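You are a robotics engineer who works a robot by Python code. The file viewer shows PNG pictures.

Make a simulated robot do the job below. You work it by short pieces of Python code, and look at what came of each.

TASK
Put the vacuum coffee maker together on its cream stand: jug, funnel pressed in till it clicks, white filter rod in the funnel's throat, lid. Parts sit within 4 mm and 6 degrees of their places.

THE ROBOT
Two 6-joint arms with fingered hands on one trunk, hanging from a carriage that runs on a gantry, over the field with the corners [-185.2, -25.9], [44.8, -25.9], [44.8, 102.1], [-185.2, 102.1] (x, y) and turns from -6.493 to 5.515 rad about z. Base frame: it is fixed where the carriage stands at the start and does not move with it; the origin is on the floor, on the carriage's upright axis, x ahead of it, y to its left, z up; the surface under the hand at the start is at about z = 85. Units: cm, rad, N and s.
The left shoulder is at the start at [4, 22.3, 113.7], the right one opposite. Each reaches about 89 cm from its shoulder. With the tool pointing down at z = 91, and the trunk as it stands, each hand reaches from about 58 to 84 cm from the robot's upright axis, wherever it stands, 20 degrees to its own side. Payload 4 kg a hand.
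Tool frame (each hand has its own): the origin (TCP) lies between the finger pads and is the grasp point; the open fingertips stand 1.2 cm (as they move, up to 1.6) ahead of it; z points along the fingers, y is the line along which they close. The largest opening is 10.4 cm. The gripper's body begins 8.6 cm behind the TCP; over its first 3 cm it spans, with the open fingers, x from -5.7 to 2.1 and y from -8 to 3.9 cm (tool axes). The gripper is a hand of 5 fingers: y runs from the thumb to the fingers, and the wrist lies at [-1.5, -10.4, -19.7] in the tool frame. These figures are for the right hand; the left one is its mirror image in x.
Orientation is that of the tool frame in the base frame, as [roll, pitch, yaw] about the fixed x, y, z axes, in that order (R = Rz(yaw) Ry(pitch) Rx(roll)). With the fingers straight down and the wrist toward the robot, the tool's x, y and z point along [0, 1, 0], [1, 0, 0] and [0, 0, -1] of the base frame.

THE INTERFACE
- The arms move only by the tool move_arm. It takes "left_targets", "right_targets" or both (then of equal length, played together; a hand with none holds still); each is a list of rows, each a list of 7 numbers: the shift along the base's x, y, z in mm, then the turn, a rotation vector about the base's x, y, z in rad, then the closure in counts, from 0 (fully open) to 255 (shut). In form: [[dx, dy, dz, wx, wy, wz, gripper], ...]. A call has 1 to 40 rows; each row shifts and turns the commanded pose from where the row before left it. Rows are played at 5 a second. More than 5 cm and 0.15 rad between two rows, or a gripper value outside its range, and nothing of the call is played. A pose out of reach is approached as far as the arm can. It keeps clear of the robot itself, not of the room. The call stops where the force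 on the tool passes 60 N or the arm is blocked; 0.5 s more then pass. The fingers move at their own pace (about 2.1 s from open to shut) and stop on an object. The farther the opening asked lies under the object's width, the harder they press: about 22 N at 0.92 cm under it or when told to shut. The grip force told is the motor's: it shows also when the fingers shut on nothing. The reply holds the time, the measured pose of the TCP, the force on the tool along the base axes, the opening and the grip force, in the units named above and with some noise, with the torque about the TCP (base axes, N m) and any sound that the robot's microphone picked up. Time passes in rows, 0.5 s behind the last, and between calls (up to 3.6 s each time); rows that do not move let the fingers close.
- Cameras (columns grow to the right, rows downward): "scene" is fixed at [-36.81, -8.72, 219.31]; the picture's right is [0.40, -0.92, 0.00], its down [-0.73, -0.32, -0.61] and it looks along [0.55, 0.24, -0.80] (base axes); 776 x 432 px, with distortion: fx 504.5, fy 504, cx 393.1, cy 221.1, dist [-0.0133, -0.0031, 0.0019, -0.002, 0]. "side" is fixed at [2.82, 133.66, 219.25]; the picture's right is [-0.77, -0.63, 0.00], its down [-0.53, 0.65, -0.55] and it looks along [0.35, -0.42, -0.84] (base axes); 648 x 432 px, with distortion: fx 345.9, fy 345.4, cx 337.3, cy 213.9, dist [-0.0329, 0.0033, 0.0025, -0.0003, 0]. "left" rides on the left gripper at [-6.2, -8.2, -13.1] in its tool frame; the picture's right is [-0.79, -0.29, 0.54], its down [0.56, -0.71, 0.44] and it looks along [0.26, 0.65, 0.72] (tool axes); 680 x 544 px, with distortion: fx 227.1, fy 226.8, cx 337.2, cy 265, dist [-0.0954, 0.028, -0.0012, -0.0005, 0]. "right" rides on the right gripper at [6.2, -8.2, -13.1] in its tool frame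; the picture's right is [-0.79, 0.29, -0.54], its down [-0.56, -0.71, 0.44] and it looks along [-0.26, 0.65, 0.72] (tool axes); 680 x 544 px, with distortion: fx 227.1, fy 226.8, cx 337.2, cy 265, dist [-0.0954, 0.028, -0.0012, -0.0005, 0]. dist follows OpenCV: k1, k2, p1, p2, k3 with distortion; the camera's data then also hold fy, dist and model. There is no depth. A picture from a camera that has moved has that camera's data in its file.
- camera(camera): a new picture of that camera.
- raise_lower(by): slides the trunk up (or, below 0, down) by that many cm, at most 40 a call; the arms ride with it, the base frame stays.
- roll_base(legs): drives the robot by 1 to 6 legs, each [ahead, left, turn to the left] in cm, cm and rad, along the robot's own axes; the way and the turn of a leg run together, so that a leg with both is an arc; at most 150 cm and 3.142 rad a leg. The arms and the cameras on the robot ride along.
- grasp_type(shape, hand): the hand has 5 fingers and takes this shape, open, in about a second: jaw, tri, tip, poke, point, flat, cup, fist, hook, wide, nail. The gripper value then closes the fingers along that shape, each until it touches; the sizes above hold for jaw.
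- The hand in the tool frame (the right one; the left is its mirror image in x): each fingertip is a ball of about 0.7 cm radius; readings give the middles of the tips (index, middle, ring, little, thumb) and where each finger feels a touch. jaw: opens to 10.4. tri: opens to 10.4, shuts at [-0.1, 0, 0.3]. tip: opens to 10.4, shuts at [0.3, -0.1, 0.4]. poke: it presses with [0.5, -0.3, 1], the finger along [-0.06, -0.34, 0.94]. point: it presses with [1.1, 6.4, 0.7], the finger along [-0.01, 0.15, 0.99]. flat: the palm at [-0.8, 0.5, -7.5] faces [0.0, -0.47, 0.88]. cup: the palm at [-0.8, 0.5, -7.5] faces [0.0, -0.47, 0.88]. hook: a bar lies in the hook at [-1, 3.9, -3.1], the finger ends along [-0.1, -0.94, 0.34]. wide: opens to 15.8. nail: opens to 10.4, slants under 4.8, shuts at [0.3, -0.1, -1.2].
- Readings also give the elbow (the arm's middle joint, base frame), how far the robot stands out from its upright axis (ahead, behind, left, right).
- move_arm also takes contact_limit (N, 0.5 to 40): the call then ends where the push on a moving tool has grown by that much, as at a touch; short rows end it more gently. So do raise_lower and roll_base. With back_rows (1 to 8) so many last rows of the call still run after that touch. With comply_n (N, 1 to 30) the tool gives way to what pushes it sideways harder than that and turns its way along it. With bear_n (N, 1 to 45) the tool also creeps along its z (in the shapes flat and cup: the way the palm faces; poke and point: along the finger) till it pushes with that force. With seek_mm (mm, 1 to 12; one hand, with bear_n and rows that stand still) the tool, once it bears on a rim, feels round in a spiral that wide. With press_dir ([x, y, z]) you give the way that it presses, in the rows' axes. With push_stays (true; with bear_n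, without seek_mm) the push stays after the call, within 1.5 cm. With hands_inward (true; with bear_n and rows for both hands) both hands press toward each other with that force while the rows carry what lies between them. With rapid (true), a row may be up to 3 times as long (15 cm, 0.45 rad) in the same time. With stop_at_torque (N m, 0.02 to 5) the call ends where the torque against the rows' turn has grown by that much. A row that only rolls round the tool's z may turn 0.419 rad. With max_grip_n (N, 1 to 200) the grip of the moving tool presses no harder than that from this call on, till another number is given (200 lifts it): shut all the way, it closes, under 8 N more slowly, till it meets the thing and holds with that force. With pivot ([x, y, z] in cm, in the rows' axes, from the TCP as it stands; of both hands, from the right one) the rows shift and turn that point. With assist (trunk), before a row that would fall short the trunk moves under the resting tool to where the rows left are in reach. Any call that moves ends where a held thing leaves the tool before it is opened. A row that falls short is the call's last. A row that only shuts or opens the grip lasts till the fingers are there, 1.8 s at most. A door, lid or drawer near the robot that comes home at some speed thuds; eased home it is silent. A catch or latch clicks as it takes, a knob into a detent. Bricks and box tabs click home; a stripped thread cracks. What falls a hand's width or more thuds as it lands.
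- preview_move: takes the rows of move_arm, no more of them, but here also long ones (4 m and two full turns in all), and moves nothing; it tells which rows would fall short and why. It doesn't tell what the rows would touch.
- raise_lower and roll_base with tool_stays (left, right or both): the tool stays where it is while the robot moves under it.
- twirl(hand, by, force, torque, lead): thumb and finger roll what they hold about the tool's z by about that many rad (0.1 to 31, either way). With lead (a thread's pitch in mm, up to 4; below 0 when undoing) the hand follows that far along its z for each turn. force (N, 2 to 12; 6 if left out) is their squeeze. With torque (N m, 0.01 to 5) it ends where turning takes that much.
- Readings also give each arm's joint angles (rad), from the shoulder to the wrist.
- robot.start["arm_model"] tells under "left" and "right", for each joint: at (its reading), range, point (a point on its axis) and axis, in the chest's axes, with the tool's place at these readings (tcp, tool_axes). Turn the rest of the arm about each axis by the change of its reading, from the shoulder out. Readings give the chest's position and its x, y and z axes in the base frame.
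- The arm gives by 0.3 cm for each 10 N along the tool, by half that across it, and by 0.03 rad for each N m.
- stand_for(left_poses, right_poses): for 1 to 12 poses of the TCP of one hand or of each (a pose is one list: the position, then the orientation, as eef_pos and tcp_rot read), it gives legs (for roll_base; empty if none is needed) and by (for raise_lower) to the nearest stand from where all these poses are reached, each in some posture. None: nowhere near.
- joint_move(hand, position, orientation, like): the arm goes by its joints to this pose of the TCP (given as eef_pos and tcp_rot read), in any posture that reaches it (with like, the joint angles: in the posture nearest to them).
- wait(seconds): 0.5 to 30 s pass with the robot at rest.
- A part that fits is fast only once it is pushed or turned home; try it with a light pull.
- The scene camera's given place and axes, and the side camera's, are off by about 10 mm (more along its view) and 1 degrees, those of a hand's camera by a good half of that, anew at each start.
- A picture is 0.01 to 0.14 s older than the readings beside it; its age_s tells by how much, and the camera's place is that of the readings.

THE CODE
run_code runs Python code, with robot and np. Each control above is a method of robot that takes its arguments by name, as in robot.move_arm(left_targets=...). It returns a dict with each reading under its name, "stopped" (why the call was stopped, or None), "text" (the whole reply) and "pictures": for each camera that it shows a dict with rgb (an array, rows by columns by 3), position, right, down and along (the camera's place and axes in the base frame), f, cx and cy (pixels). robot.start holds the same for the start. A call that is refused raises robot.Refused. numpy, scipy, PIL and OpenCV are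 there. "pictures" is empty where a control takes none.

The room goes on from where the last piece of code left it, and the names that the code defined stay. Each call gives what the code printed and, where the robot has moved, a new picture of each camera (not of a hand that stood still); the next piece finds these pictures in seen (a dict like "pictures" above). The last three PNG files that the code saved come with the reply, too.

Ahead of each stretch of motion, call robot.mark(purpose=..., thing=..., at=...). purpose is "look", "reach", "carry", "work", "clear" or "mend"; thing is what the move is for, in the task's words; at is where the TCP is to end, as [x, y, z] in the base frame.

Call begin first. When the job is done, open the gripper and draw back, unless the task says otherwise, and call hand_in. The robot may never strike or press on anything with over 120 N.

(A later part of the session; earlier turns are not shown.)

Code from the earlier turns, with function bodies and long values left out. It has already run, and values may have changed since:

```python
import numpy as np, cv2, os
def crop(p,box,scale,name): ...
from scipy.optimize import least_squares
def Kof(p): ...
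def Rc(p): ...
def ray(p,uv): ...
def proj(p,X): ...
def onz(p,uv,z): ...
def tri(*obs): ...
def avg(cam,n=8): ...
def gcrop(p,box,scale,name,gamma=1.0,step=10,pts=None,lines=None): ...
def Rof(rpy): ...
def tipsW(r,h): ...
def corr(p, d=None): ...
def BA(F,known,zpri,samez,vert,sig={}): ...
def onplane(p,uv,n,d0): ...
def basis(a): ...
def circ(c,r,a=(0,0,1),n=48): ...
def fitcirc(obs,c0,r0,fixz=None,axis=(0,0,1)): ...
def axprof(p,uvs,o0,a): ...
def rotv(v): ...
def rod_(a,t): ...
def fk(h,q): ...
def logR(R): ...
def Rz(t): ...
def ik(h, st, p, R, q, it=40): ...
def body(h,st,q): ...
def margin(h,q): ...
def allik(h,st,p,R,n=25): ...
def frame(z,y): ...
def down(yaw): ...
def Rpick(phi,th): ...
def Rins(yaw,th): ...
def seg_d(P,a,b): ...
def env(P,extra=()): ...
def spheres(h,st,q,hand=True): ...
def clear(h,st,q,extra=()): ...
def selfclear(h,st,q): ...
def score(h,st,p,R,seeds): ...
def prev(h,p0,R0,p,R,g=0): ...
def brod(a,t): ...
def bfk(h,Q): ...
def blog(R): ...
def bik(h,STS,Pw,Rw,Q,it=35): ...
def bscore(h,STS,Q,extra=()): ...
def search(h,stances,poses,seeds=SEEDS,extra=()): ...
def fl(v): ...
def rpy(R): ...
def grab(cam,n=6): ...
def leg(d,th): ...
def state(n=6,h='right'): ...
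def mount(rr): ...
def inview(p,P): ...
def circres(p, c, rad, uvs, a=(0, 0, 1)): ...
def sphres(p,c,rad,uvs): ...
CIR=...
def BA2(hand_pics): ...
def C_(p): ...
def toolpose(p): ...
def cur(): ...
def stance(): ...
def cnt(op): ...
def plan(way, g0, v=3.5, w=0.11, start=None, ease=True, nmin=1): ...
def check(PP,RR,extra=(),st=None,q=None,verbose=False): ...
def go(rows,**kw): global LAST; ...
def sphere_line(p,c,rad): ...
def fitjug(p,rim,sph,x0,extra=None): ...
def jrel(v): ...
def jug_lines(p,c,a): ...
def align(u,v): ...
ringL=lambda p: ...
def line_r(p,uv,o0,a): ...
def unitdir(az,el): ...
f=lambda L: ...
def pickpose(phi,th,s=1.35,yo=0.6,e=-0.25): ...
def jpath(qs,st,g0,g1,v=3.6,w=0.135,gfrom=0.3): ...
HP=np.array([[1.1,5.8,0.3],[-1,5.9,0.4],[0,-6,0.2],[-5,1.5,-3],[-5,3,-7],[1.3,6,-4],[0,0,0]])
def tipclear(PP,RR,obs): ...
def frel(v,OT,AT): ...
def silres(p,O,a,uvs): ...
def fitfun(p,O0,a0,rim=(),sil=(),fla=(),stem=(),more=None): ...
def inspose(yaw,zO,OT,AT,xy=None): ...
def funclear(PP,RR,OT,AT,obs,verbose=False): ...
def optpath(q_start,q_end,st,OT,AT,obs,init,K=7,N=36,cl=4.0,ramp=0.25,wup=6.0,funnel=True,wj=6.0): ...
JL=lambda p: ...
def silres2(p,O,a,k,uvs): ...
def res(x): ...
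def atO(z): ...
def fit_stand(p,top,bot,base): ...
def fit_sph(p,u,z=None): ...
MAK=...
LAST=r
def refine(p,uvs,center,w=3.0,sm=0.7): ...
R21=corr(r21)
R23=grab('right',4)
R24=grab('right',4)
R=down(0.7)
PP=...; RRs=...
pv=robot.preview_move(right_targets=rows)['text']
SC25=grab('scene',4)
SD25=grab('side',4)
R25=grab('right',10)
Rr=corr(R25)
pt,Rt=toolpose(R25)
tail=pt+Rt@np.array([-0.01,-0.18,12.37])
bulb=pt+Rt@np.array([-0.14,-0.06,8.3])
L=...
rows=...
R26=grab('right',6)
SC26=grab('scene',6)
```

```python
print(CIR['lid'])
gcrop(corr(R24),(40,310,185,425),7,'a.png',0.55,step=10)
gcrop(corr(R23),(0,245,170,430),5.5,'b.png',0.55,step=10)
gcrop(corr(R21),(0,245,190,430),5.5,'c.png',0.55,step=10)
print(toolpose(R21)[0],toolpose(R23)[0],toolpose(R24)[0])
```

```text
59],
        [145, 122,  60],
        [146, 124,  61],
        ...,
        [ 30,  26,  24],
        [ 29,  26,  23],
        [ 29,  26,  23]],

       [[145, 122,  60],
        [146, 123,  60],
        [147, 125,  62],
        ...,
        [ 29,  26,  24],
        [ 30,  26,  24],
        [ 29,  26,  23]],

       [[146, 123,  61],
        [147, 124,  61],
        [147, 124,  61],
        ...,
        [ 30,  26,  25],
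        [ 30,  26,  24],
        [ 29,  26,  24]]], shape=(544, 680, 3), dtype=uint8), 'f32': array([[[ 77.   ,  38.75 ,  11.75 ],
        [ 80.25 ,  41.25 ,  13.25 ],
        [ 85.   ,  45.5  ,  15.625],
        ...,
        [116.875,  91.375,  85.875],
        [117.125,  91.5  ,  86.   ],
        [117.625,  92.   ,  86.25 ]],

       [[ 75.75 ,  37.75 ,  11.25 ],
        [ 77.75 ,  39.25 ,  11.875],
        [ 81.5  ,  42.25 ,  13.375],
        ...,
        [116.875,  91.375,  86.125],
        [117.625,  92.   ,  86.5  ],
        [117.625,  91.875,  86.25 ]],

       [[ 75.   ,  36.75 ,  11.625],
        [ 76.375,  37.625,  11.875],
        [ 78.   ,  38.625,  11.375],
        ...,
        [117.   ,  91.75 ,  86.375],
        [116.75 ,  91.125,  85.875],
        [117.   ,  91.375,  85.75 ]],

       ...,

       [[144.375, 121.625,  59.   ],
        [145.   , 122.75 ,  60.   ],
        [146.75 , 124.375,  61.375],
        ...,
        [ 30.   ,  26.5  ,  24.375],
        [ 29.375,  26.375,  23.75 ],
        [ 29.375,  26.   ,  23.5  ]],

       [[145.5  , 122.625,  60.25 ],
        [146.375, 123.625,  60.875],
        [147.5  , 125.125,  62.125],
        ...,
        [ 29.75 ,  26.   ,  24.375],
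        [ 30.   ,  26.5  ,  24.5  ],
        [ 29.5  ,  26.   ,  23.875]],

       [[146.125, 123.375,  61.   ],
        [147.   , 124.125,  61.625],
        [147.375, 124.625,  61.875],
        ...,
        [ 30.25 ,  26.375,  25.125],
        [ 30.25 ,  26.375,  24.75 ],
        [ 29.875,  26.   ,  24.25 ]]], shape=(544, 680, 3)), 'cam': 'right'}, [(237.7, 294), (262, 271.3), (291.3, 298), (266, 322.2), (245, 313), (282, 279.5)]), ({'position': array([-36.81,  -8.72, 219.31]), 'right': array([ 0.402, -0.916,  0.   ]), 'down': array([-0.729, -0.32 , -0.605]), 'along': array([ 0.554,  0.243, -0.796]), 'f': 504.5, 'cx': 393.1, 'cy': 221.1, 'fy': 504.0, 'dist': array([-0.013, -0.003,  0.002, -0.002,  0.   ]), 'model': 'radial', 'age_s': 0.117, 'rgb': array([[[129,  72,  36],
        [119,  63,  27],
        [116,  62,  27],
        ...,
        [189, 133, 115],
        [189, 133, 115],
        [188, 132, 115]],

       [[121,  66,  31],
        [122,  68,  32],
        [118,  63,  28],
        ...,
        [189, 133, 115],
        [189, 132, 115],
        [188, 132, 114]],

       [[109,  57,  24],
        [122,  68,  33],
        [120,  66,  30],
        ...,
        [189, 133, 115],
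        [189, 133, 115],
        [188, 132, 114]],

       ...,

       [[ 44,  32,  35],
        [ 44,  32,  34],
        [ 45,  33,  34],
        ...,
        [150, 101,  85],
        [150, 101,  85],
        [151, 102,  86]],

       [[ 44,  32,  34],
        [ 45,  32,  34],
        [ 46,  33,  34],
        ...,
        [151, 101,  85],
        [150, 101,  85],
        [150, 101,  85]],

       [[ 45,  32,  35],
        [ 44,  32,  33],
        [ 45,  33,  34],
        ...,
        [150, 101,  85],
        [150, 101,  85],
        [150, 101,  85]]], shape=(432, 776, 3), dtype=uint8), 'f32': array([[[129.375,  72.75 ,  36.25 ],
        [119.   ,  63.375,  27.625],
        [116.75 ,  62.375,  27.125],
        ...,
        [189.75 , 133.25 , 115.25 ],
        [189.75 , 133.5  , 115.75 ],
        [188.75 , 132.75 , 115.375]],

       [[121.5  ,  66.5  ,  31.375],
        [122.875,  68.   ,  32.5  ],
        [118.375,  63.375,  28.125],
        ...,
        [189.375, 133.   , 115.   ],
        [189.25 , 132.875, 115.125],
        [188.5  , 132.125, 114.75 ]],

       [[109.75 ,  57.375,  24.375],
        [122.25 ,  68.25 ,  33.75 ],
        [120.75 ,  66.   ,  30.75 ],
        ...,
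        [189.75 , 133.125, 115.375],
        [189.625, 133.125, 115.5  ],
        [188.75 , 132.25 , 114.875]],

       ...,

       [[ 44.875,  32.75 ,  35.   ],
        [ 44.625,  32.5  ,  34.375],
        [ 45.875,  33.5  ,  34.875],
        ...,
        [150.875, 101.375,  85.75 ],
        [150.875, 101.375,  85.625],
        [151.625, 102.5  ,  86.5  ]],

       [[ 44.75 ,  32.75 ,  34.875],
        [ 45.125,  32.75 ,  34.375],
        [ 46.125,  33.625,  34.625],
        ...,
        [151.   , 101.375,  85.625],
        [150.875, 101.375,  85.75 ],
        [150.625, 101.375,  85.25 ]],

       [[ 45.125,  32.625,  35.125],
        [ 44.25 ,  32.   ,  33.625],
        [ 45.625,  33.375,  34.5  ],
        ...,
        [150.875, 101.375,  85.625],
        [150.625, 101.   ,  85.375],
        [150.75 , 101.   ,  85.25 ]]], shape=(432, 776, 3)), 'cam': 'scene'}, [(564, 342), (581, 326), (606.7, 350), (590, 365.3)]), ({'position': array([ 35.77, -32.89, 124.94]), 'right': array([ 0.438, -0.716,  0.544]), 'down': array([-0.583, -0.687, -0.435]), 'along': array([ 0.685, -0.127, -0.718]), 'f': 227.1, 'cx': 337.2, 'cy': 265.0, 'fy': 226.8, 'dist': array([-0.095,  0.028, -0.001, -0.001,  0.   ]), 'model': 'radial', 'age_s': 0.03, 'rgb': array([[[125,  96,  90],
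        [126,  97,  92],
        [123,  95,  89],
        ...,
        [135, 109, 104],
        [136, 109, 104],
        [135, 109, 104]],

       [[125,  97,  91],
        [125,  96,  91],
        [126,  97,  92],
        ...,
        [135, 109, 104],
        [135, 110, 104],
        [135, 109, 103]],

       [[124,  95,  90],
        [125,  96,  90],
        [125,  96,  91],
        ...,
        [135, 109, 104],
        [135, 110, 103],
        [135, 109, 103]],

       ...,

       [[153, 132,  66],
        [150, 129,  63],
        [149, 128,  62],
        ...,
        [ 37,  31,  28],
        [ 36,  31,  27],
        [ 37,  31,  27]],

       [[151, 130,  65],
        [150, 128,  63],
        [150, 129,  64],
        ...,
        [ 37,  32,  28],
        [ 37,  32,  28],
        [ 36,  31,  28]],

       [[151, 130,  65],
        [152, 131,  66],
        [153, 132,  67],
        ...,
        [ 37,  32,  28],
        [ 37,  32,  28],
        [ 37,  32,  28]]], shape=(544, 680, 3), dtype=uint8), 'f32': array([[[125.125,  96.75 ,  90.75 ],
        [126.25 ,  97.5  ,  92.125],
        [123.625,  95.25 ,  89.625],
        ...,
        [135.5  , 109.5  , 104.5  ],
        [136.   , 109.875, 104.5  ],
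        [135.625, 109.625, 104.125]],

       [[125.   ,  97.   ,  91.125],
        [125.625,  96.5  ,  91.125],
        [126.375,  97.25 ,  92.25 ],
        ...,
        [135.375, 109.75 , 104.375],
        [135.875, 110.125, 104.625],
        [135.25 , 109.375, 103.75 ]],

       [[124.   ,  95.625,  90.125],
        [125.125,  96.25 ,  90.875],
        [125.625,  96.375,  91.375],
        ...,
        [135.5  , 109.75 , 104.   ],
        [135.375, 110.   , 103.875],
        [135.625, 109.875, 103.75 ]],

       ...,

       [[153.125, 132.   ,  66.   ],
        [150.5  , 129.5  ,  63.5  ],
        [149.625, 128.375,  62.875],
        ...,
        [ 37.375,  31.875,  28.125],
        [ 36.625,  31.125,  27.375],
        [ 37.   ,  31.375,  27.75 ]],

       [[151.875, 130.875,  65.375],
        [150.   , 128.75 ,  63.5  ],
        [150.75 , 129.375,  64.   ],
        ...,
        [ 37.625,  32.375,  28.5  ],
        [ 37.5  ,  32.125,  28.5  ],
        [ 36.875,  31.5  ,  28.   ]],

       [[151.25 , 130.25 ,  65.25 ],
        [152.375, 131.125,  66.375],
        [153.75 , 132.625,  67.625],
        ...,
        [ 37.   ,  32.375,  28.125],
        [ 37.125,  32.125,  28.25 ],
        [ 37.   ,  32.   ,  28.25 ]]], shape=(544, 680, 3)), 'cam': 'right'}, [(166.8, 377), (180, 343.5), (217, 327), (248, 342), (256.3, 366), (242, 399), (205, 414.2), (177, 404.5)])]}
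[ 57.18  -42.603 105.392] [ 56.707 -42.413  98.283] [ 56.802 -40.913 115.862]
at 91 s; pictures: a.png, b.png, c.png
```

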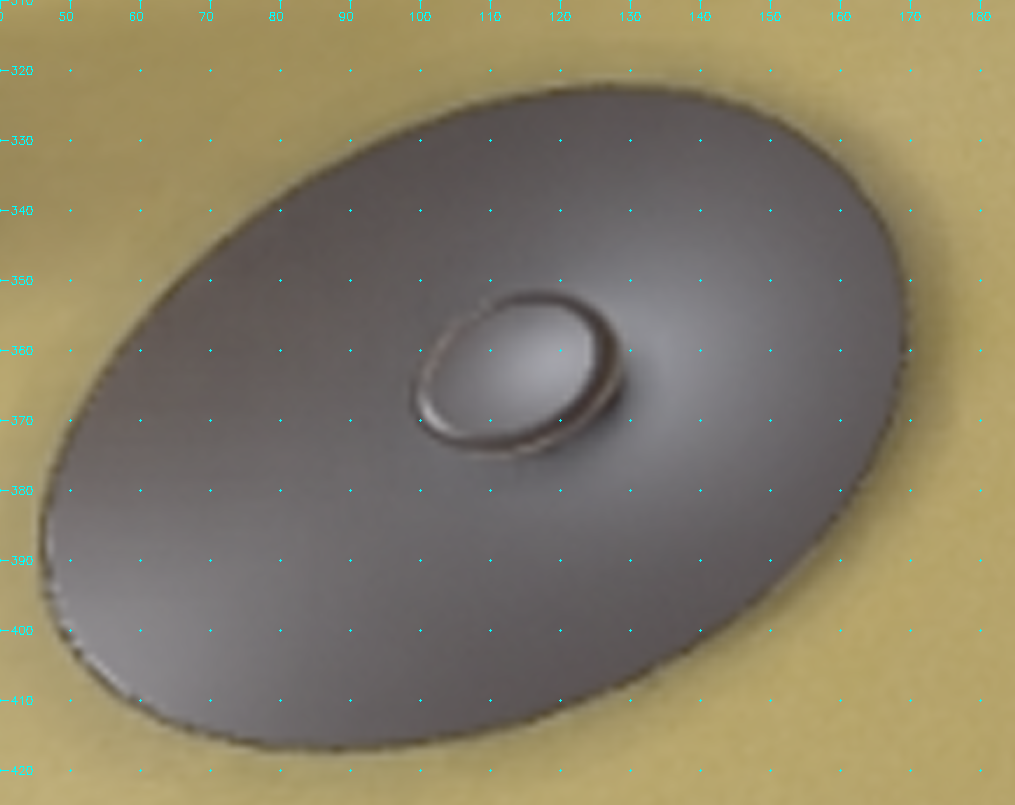

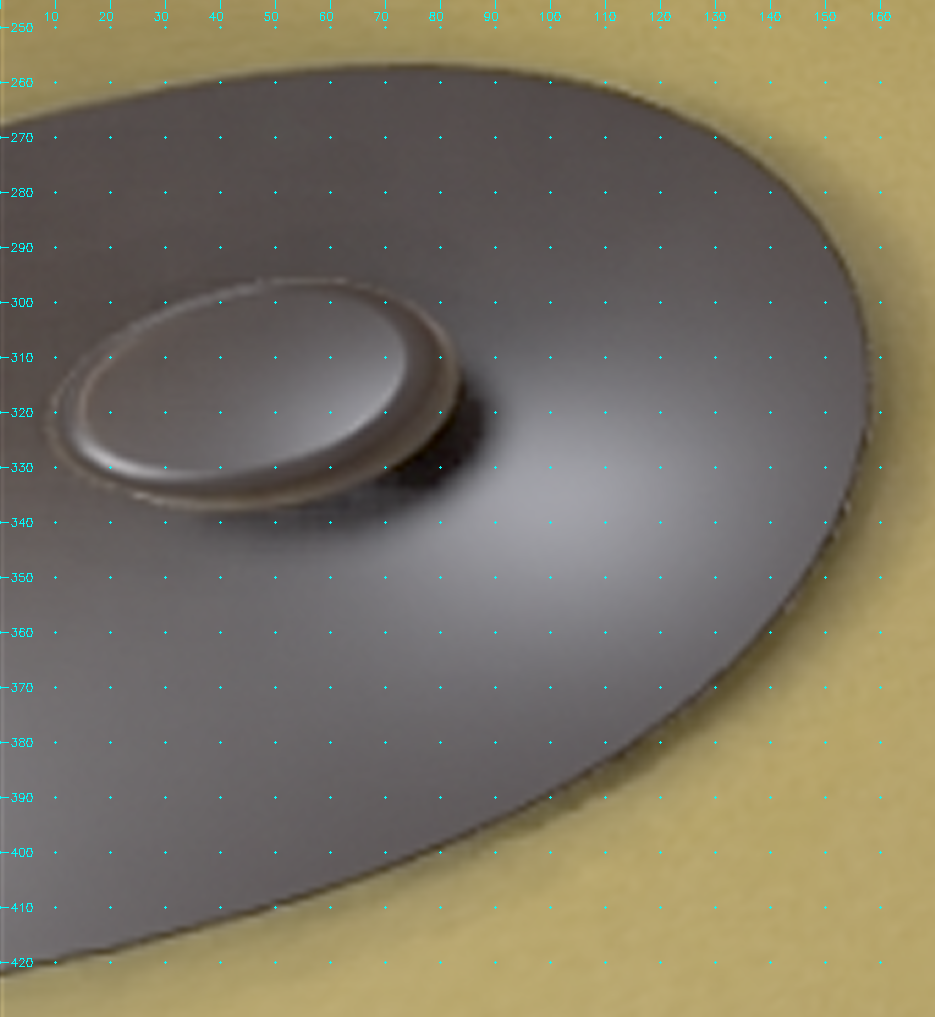

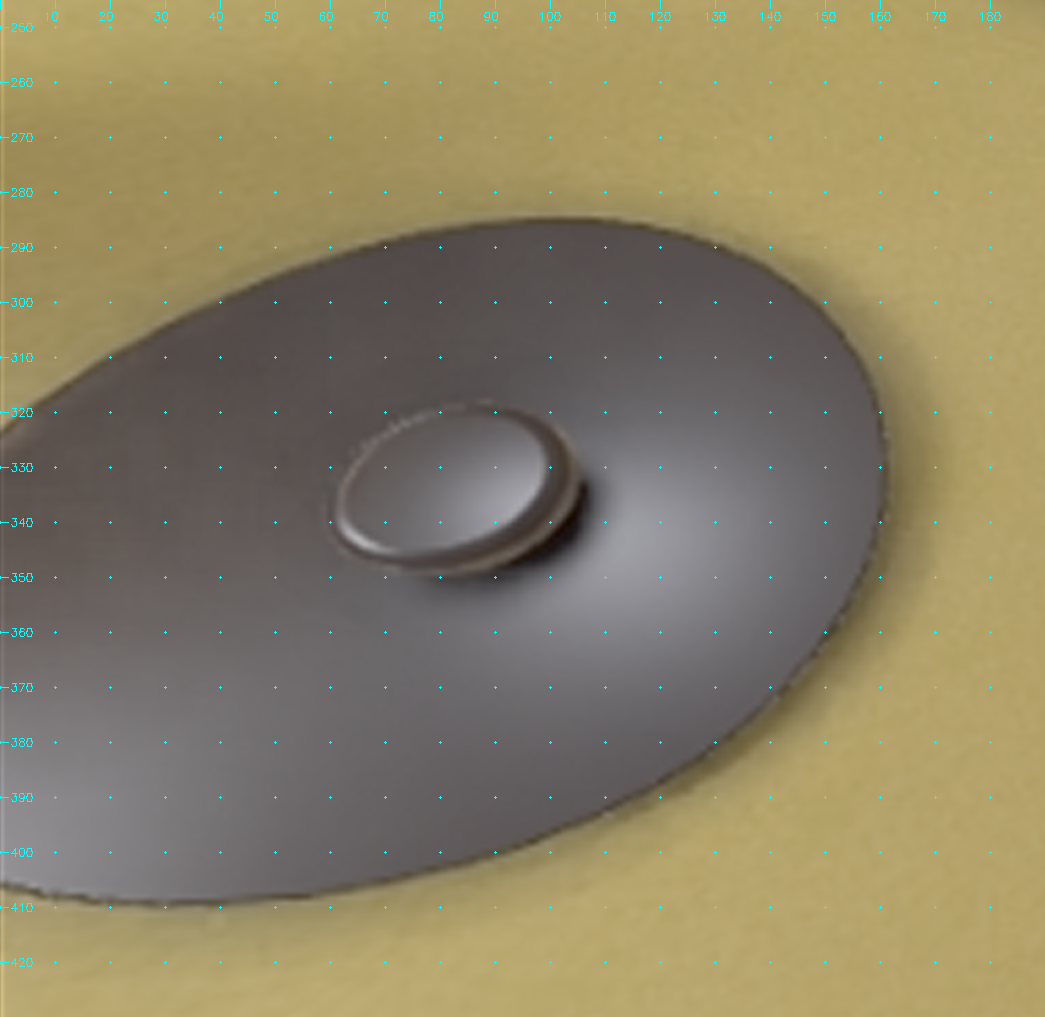

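```python
def px(l,x0,y0,s): return [(x0+a/s,y0+b/s) for a,b in l]
A,B,C=corr(R24),corr(R23),corr(R21)
rimA=px([(40,545),(120,343),(300,186),(620,84),(800,130),(909,320),(820,530),(600,692),(340,753),(130,700)],40,310,7)
rimB=px([(0,123),(200,82),(420,63),(700,127),(850,283),(873,385),(800,595),(550,799),(275,907),(0,977)],0,245,5.5)
rimC=px([(0,432),(220,298),(560,216),(780,272),(890,460),(800,672),(550,836),(190,907),(0,888)],0,245,5.5)
print('rim',fitcirc([(A,rimA),(B,rimB),(C,rimC)],(41.2,-34.4,85.9),5.97))
for o in [(A,rimA),(B,rimB),(C,rimC)]: print(fitcirc([o],(41.2,-34.4,85.9),5.97,fixz=85.9))
kA=px([(413,395),(445,332),(545,289),(600,308),(621,355),(585,422),(495,457),(435,437)],40,310,7)
kB=px([(46,420),(110,335),(310,277),(410,300),(459,365),(400,455),(220,511),(90,482)],0,245,5.5)
kC=px([(330,510),(370,440),(485,402),(550,420),(581,475),(530,545),(430,577),(360,560)],0,245,5.5)
print('knob',fitcirc([(A,kA),(B,kB),(C,kC)],(41.2,-34.4,88.1),1.5))
tA=px([(428,395),(460,335),(540,304),(595,350),(560,410),(485,437)],40,310,7)
tB=px([(83,415),(150,330),(300,284),(405,355),(330,445),(180,476)],0,245,5.5)
tC=px([(343,505),(390,440),(480,410),(548,460),(500,525),(415,552)],0,245,5.5)
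print('top',fitcirc([(A,tA),(B,tB),(C,tC)],(41.2,-34.4,88.4),1.3))
gcrop(corr(SC25),(550,310,620,380),10,'a.png',0.6,step=10)
gcrop(corr(SD25),(450,100,490,135),20,'b.png',0.6,step=5,lines=[proj(corr(SD25),circ((41.2,-34.4,85.9),5.97))])
```

```text
rim (array([ 41.27, -34.16,  85.27,   6.08]), np.float64(1.54))
(array([ 41.31, -34.3 ,  85.9 ,   5.95]), np.float64(0.34))
(array([ 41.21, -34.44,  85.9 ,   5.99]), np.float64(0.36))
(array([ 41.54, -34.17,  85.9 ,   6.02]), np.float64(0.09))
knob (array([ 41.44, -34.52,  88.87,   1.46]), np.float64(2.04))
top (array([ 41.39, -34.45,  89.1 ,   1.15]), np.float64(1.77))
at 91 s; pictures: a.png, b.png
```

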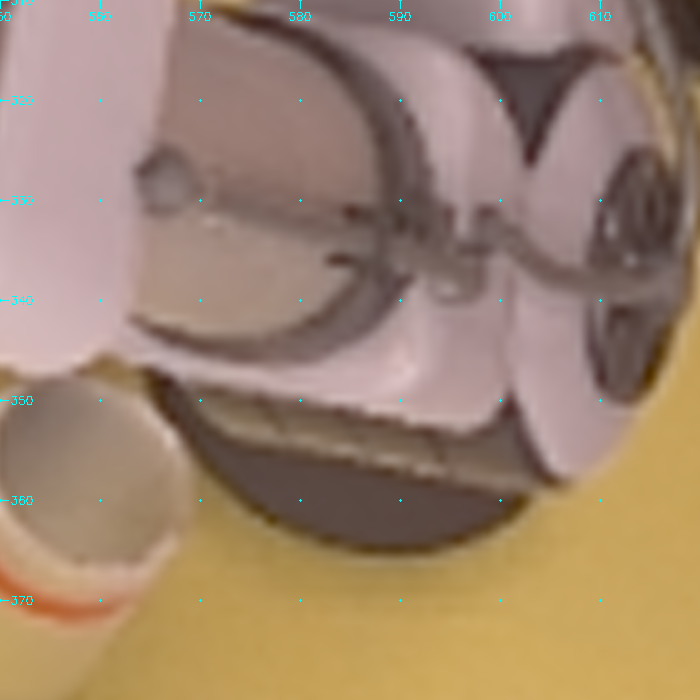

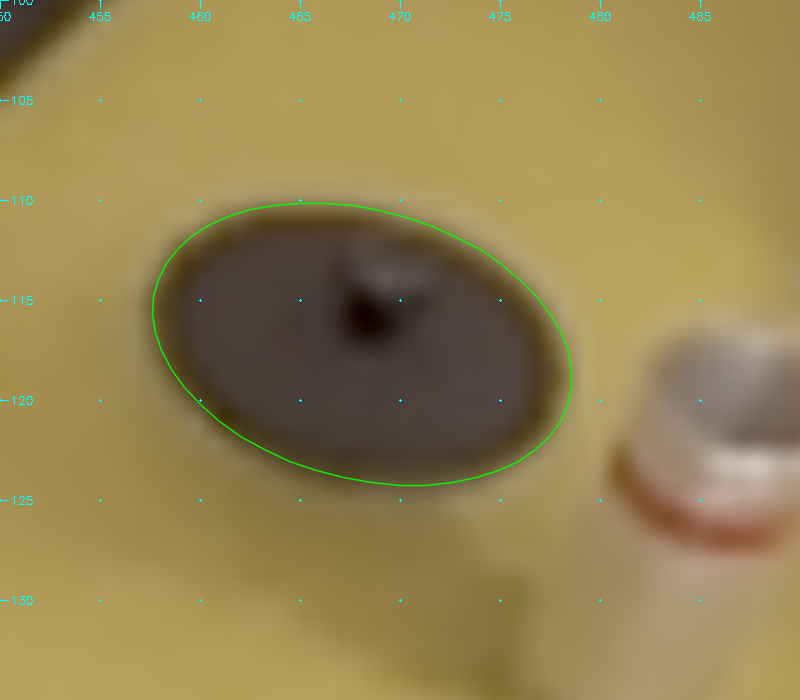

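```python
def cres(p,uvs,c,r):
    L=proj(p,circ(c,r,(0,0,1),360));out=[]
    for uv in uvs:
        d=np.linalg.norm(L-uv,axis=1);i=d[:-1].argmin();t=L[i+1]-L[i-1 if i else -2];t/=np.linalg.norm(t)
        out.append(t[0]*(L[i]-uv)[1]-t[1]*(L[i]-uv)[0])
    return out
for p_,rim,k,t in [(A,rimA,kA,tA),(B,rimB,kB,tB),(C,rimC,kC,tC)]:
    o=least_squares(lambda x:cres(p_,rim,(x[0],x[1],85.9),x[2])+cres(p_,k,(x[0],x[1],x[3]),x[4])+cres(p_,t,(x[0],x[1],x[5]),x[6]),[41.3,-34.3,5.97,88.4,1.5,88.7,1.2])
    print(o.x.round(2),np.sqrt(np.mean(o.fun**2)).round(2))
st=stance();q0=np.array(LAST['right_joint angles'])
for yaw in [0.6,0.7,0.8,0.9,1.0,1.1,1.2]:
    out=[]
    for P in [(41.3,-34.3,88.8),(41.3,-34.3,100),(45,-32,116),(52,-24,121.5),(57.3,-17.2,121.5),(57.3,-17.2,117),(57.3,-17.2,125)]:
        q,e=ik('right',st,P,down(yaw),q0,200);s,ec,mg=bscore('right',st[None] if isinstance(st,np.ndarray) else np.array([st]),q[None],MAK[:3] if P[2]<110 else ())
        out.append((round(e,1),round(float(ec[0]),1),round(float(mg[0]),2)))
    print(yaw,[tuple(map(float,o)) for o in out])
```

```text
[ 41.3  -34.3    5.95  87.99   1.43  88.54   1.13] 0.29
[ 41.23 -34.44   5.98  88.37   1.48  88.82   1.15] 0.57
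[ 41.55 -34.17   6.02  88.14   1.47  88.74   1.15] 0.33
0.6 [(0.0, 4.6, 0.71), (0.4, 9.7, 0.24), (13.0, 15.2, 0.27), (0.7, 14.5, 0.29), (0.0, 15.8, 0.27), (0.0, 14.5, 0.36), (0.0, 17.1, 0.2)]
0.7 [(0.0, 5.4, 0.74), (5.5, 12.4, 0.0), (11.1, 15.1, 0.31), (0.2, 14.0, 0.32), (0.0, 16.5, 0.28), (0.0, 15.1, 0.37), (0.0, 17.8, 0.21)]
0.8 [(0.0, 6.1, 0.78), (0.0, 12.8, 0.06), (9.4, 15.1, 0.36), (0.0, 14.4, 0.36), (0.0, 17.1, 0.28), (0.0, 15.6, 0.36), (0.0, 18.5, 0.22)]
0.9 [(0.0, 6.9, 0.82), (0.0, 12.5, 0.35), (8.0, 15.0, 0.41), (0.0, 15.2, 0.4), (0.0, 17.6, 0.27), (0.0, 16.0, 0.35), (0.0, 19.0, 0.21)]
1.0 [(0.0, 7.3, 0.87), (0.0, 12.2, 0.46), (6.8, 14.9, 0.45), (0.0, 16.1, 0.44), (0.0, 17.9, 0.25), (0.0, 16.3, 0.32), (0.0, 19.4, 0.19)]
1.1 [(0.0, 7.3, 0.91), (0.0, 12.1, 0.56), (5.7, 14.7, 0.51), (0.0, 17.0, 0.48), (0.0, 18.2, 0.22), (0.0, 16.6, 0.28), (0.0, 19.7, 0.16)]
1.2 [(0.0, 7.5, 0.89), (0.0, 12.2, 0.65), (5.4, 16.9, 0.59), (0.0, 17.6, 0.52), (0.0, 18.5, 0.17), (0.0, 16.8, 0.24), (0.0, 20.0, 0.12)]
at 91 s; pictures: none, as the robot has not moved
```

```python
g=round(cnt(3.9));print(g)
robot.mark(purpose='clear',thing='white filter rod',at=[57.4,-17.4,119.0])
rows=[[0,0,0,0,0,0,g],[0,0,0,0,0,0,g]]+[[0,0,d,0,0,0,g] for d in (4,9,14,16,14,8)]
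r=go(rows)
R27=grab('right',8);SC27=grab('scene',6);SD27=grab('side',4)
Rr=corr(R27);pt,Rt=toolpose(R27);print(pt)
gcrop(Rr,(215,255,375,415),6,'a.png',0.9,step=10,pts=proj(Rr,[(57.35,-17.2,z) for z in (102.2,104.2,112,113)]))
gcrop(corr(SC27),(515,170,625,290),7,'b.png',0.8,step=10)
```

```text
159
t: 94.0
right_eef_pos: [57.47, -17.33, 118.89]
right_tcp_rot: [-3.142, 0.001, 2.269]
right_wrist_force: [0.4, -0.4, 0.5]
right_ft_torque: [0.0, 0.01, -0.01]
right_opening: 3.89
right_grip_force: 0.1
right_fingertips: [[0.8, 2.65, 0.36], [-0.94, 2.66, 0.4], [-2.58, -0.71, -5.59], [-4.25, -0.93, -6.11], [-0.04, -2.83, 0.32]]
right_joint angles: [0.358, 0.572, 0.0, 2.049, 0.899, -1.676, -0.176]
right joints allow a turn about the tool's z of: [1.92, -0.873]
chest position: [2.85, 9.84, 146.16]
[ 57.586 -17.376 118.931]
at 94 s; pictures: scene, right, side, a.png, b.png
```

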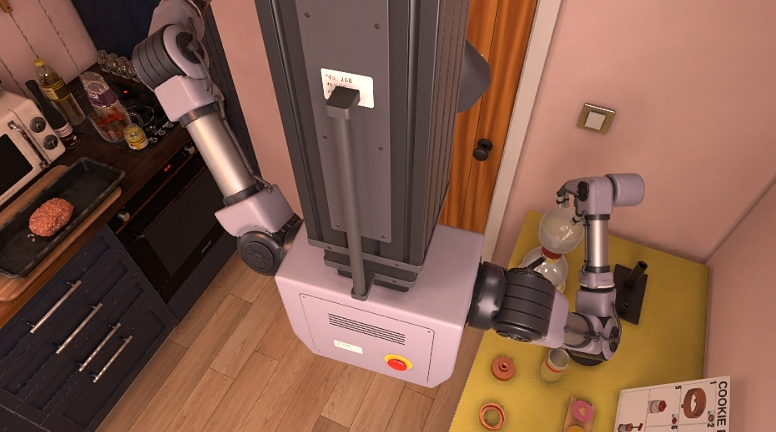

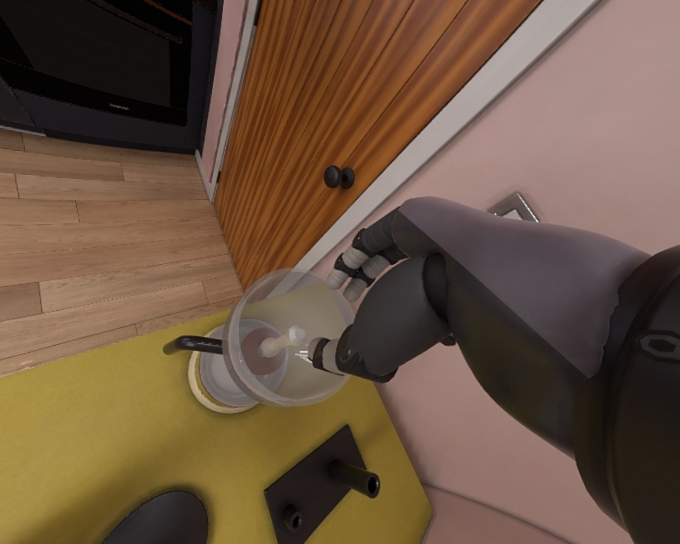

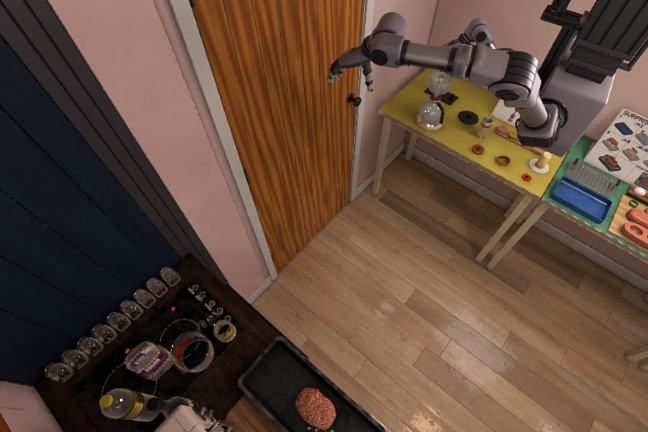

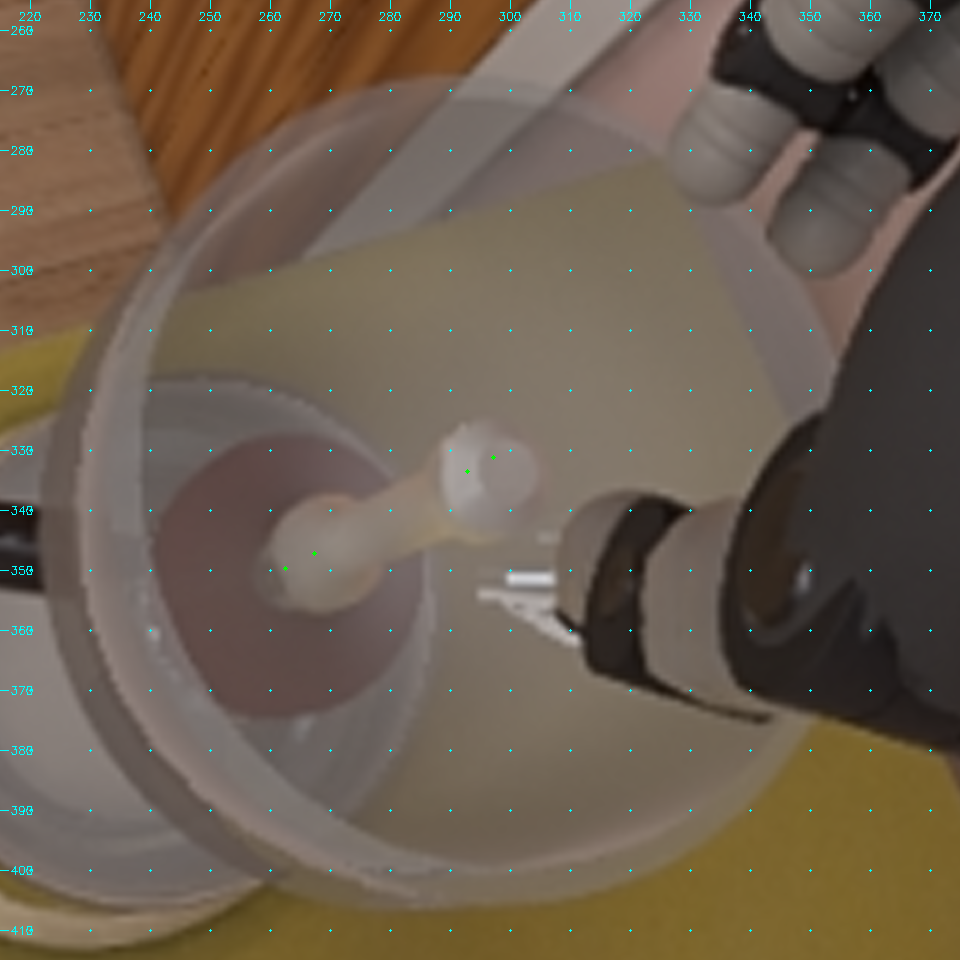

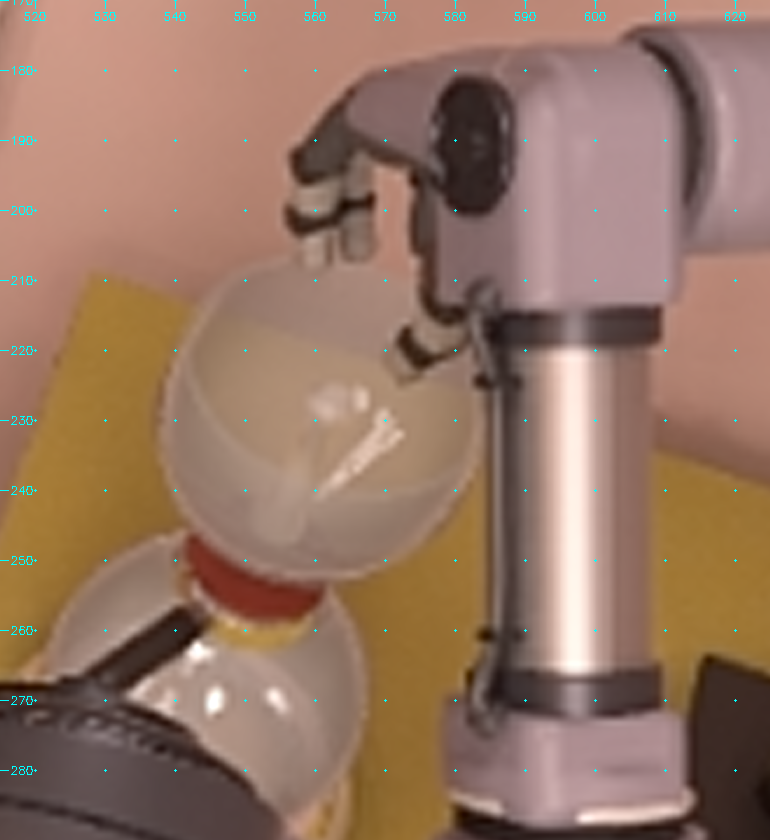

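```python
Sc=corr(SC27)
kb,e1=tri((Rr,(295.5,335.5)),(Sc,(561.7,228.5)));bb,e2=tri((Rr,(269.3,347)),(Sc,(555.2,243.7)))
print(kb,e1,bb,e2,np.degrees(np.arccos((kb-bb)[2]/np.linalg.norm(kb-bb))))
rim25=px([(95,560),(160,265),(290,112),(440,74),(600,112),(835,660),(700,835),(480,908),(290,845),(150,700)],215,255,6)
print(fitcirc([(corr(R25),rim25)],(57.3,-17.2,114.3),5.9,fixz=114.3))
YL=1.0;RL=down(YL);gl=round(cnt(5.2))
LID=np.array([41.32,-34.32])
way=[((56.8,-23.5,118.3),down(0.78),g),((54.5,-30.5,113.5),down(0.9),gl),((49,-33.8,104),down(0.98),gl),((43.2,-34.3,96.5),RL,gl),((41.3,-34.3,92.5),RL,gl)]
rows,PP,RRs=plan(way,g,v=3.2)
Qs=check(PP,RRs,MAK[:3],verbose=True);print(tipclear(PP,RRs,MAK[:3]))
print(robot.preview_move(right_targets=rows)['text'])
```

```text
[ 57.79 -17.41 111.48] [0.05, 0.05] [ 57.24 -17.32 105.14] [0.01, 0.01] 5.023647977857649
(array([ 57.33, -17.21, 114.3 ,   5.8 ]), np.float64(0.92))
n 16 ikerr 0.0 env 7.9 @ 2 jmargin 0.33 @ 0 min|q5| 0.84 maxdq 0.12 end [-0.38  1.    0.    1.63  1.61 -0.86 -1.16]
   [ 57.5 -17.3 118.9] [ 0.35  0.58  0.    2.05  0.9  -1.67 -0.17] 7.9
   [ 57.4 -18.2 118.9] [ 0.34  0.62  0.    2.04  0.94 -1.64 -0.18] 7.9
   [ 57.3 -20.  118.8] [ 0.32  0.71  0.    2.02  1.03 -1.58 -0.2 ] 7.9
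   [ 56.9 -22.6 118.4] [ 0.28  0.83  0.    1.99  1.15 -1.49 -0.25] 8.0
   [ 56.4 -25.3 117.7] [ 0.23  0.95  0.    1.94  1.27 -1.39 -0.33] 8.3
   [ 55.7 -28.  116.1] [ 0.15  1.04  0.    1.89  1.38 -1.29 -0.44] 8.2
   [ 54.8 -30.1 114. ] [ 0.08  1.1   0.    1.83  1.47 -1.21 -0.56] 8.1
   [ 53.7 -31.4 111.9] [ 0.01  1.14  0.    1.8   1.53 -1.15 -0.65] 7.9
   [ 52.3 -32.5 109.5] [-0.07  1.16  0.    1.78  1.57 -1.08 -0.73] 7.9
   [ 50.8 -33.3 106.8] [-0.14  1.17  0.    1.75  1.61 -1.02 -0.82] 8.3
   [ 49.2 -33.8 104.2] [-0.2   1.17  0.    1.73  1.64 -0.98 -0.89] 8.9
   [ 47.4 -34.  101.9] [-0.27  1.17  0.    1.73  1.65 -0.92 -0.95] 9.9
   [ 45.4 -34.2  99.6] [-0.34  1.16  0.    1.72  1.67 -0.86 -1.  ] 11.3
   [ 43.6 -34.3  97.2] [-0.38  1.13  0.    1.71  1.67 -0.84 -1.06] 11.7
   [ 42.3 -34.3  94.9] [-0.39  1.07  0.    1.68  1.64 -0.84 -1.11] 10.2
   [ 41.6 -34.3  93.3] [-0.38  1.02  0.    1.65  1.62 -0.85 -1.14] 9.3
   [ 41.3 -34.3  92.5] [-0.38  1.    0.    1.63  1.61 -0.86 -1.16] 8.9
{'table': 6.1, 'poster': 9.1, 'cup': 9.0, 'jug': 7.3, 'neck': 9.2, 'bowl': 0.1}
every row is in reach
right fingertips at the last pose, as now bent (base frame): [[42.1, -31.5, 92.2], [43.6, -32.5, 92.2], [43.1, -36.2, 98.1], [44.3, -37.2, 98.7], [39.8, -36.6, 92.3]]
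at 94 s; pictures: scene, side
```

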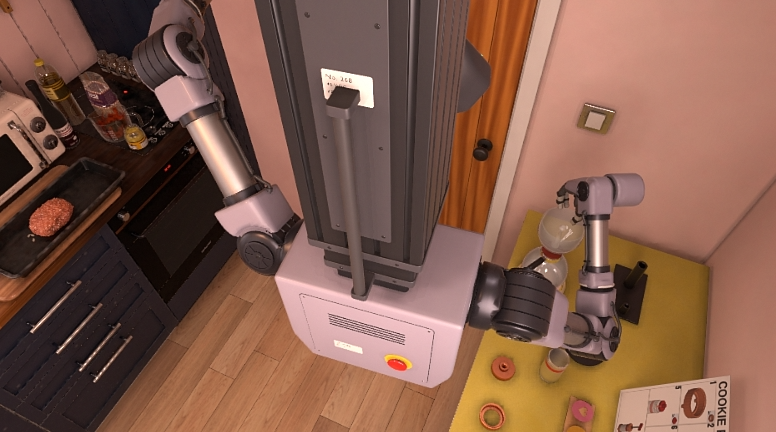

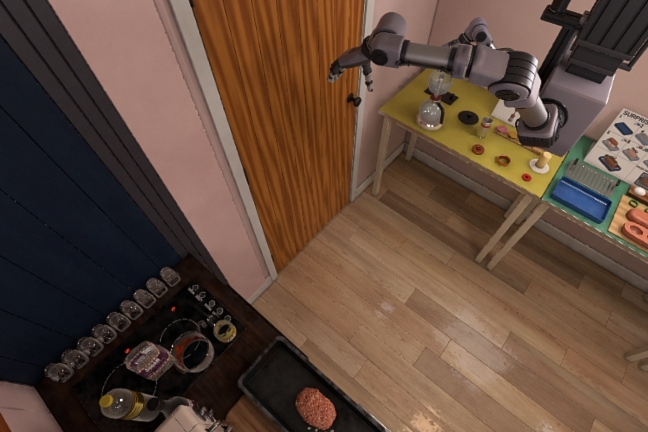

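```python
gcrop(Rr,(252,318,312,365),16,'a.png',1.2,step=5)
gcrop(corr(R26),(272,295,355,358),12,'b.png',1.2,step=5)
for P_,a,b in [(Rr,(295.5,335.5),(269.3,347)),(Sc,(561.7,228.5),(555.2,243.7))]:
    k_=onz(P_,a,111.95);b_=onz(P_,b,104.2);print(k_.round(2),b_.round(2),np.degrees(np.arctan(np.linalg.norm((k_-b_)[:2])/7.75)).round(1))
def bowlclear(PP,RRs,pts):
    out=[]
    for p,R in zip(PP,RRs):
        W=p+pts@R.T;dr=np.linalg.norm(W[:,:2]-[57.35,-17.2],axis=1)-6.2;dz=W[:,2]-114.35
        out.append(np.where((dr>0)&(dz>0),np.hypot(dr,dz),np.maximum(dr,dz)).min())
    return np.round(out,1)
print(HP.round(1));print(bowlclear(PP,RRs,HP)-1)
```

```text
[ 57.55 -17.47 111.95] [ 57.57 -17.28 104.2 ] 1.4
[ 57.4  -17.33 111.95] [ 58.  -17.4 104.2] 4.4
[[ 1.1  5.8  0.3]
 [-1.   5.9  0.4]
 [ 0.  -6.   0.2]
 [-5.   1.5 -3. ]
 [-5.   3.  -7. ]
 [ 1.3  6.  -4. ]
 [ 0.   0.   0. ]]
[ 3.1  3.1  3.   2.7  2.   0.4  0.5  1.8  2.8  4.   5.2  6.3  7.7  8.8  9.6 10.1 10.3]
at 94 s; pictures: a.png, b.png
```

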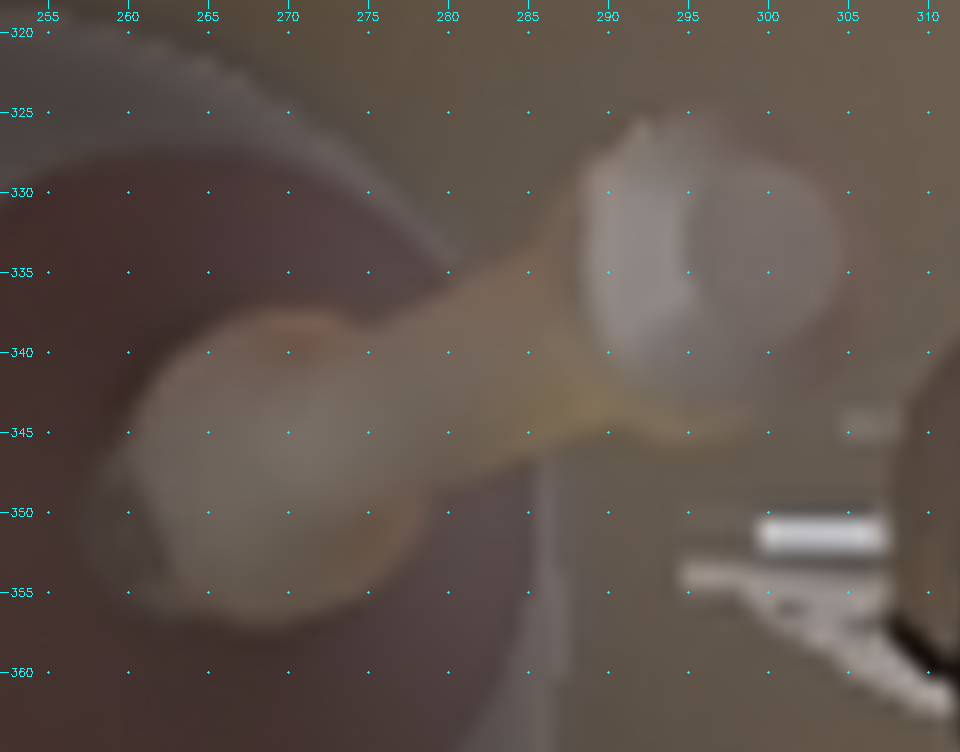

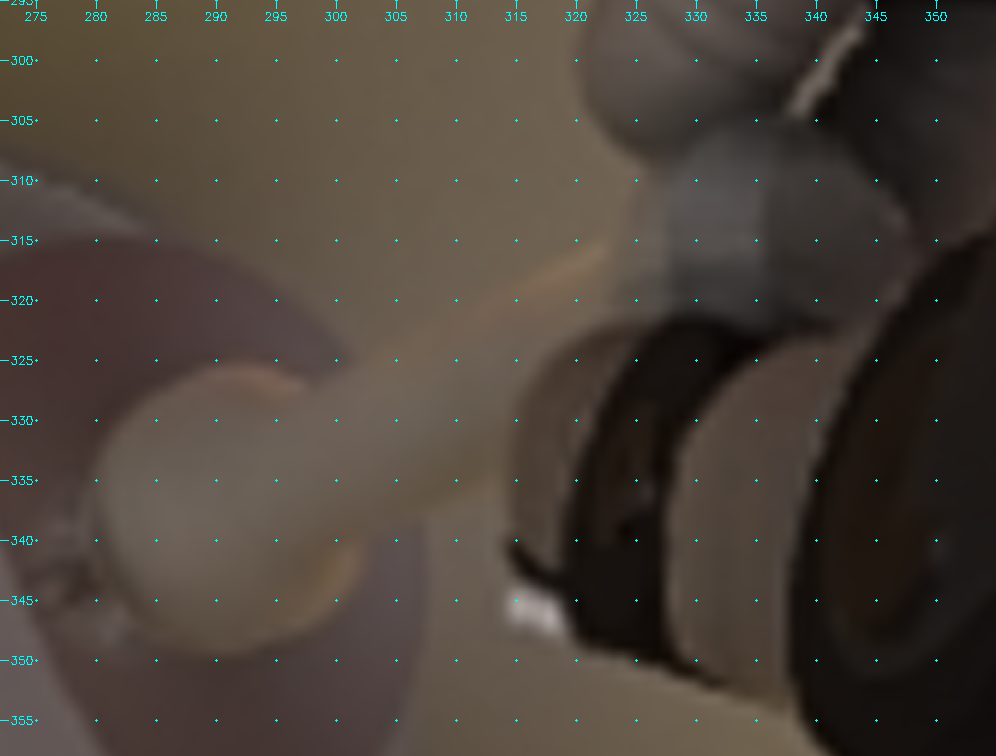

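```python
way=[((56.9,-24,118.9),down(0.78),g),((54.8,-31.3,115),down(0.9),gl),((49,-34.2,104.5),down(0.98),gl),((43.2,-34.4,96.5),RL,gl),((41.25,-34.3,92.3),RL,gl)]
p0=(np.array(LAST['right_eef_pos'])+toolpose(R27)[0]+[57.48,-17.2,118.9])/3
rows,PP,RRs=plan(way,g,v=3.2,start=(p0,cur()[1]))
Qs=check(PP,RRs,MAK[:3]);print(bowlclear(PP,RRs,HP)-1)
pv=robot.preview_move(right_targets=rows)['text'];assert 'every row is in reach' in pv
robot.mark(purpose='reach',thing='lid',at=[41.3,-34.3,88.45])
r=go(rows)
R28=grab('right',8);SC28=grab('scene',4)
Rr=corr(R28);pt,Rt=toolpose(R28);print(pt)
gcrop(Rr,(200,230,410,440),4.5,'a.png',0.6,step=10,lines=[proj(Rr,circ((*LID,85.9),5.98)),proj(Rr,circ((*LID,88.15),1.47))])
gcrop(Rr,(200,230,410,440),4.5,'b.png',0.6,step=10)
```

```text
n 17 ikerr 0.02 env 7.9 @ 1 jmargin 0.33 @ 0 min|q5| 0.84 maxdq 0.13 end [-0.38  0.99  0.    1.63  1.6  -0.86 -1.16]
[ 3.2  3.2  3.2  3.2  3.   2.   1.3  2.2  3.2  4.   5.   5.9  6.9  8.   9.   9.7 10.1 10.3]
t: 97.8
right_eef_pos: [41.27, -34.26, 92.18]
right_tcp_rot: [3.14, 0.0, 2.571]
right_wrist_force: [-0.1, 0.3, 0.0]
right_ft_torque: [0.01, 0.0, 0.02]
right_opening: 5.04
right_grip_force: 0.1
right_fingertips: [[0.88, 3.25, 0.36], [-0.95, 3.33, 0.42], [-2.58, -0.71, -5.59], [-4.25, -0.93, -6.11], [0.03, -3.43, 0.34]]
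right_joint angles: [-0.37, 0.986, 0.0, 1.621, 1.6, -0.864, -1.168]
right joints allow a turn about the tool's z of: [3.316, -1.396]
chest position: [2.84, 9.84, 146.16]
[ 41.27  -34.233  92.329]
at 98 s; pictures: scene, right, side, a.png, b.png
```

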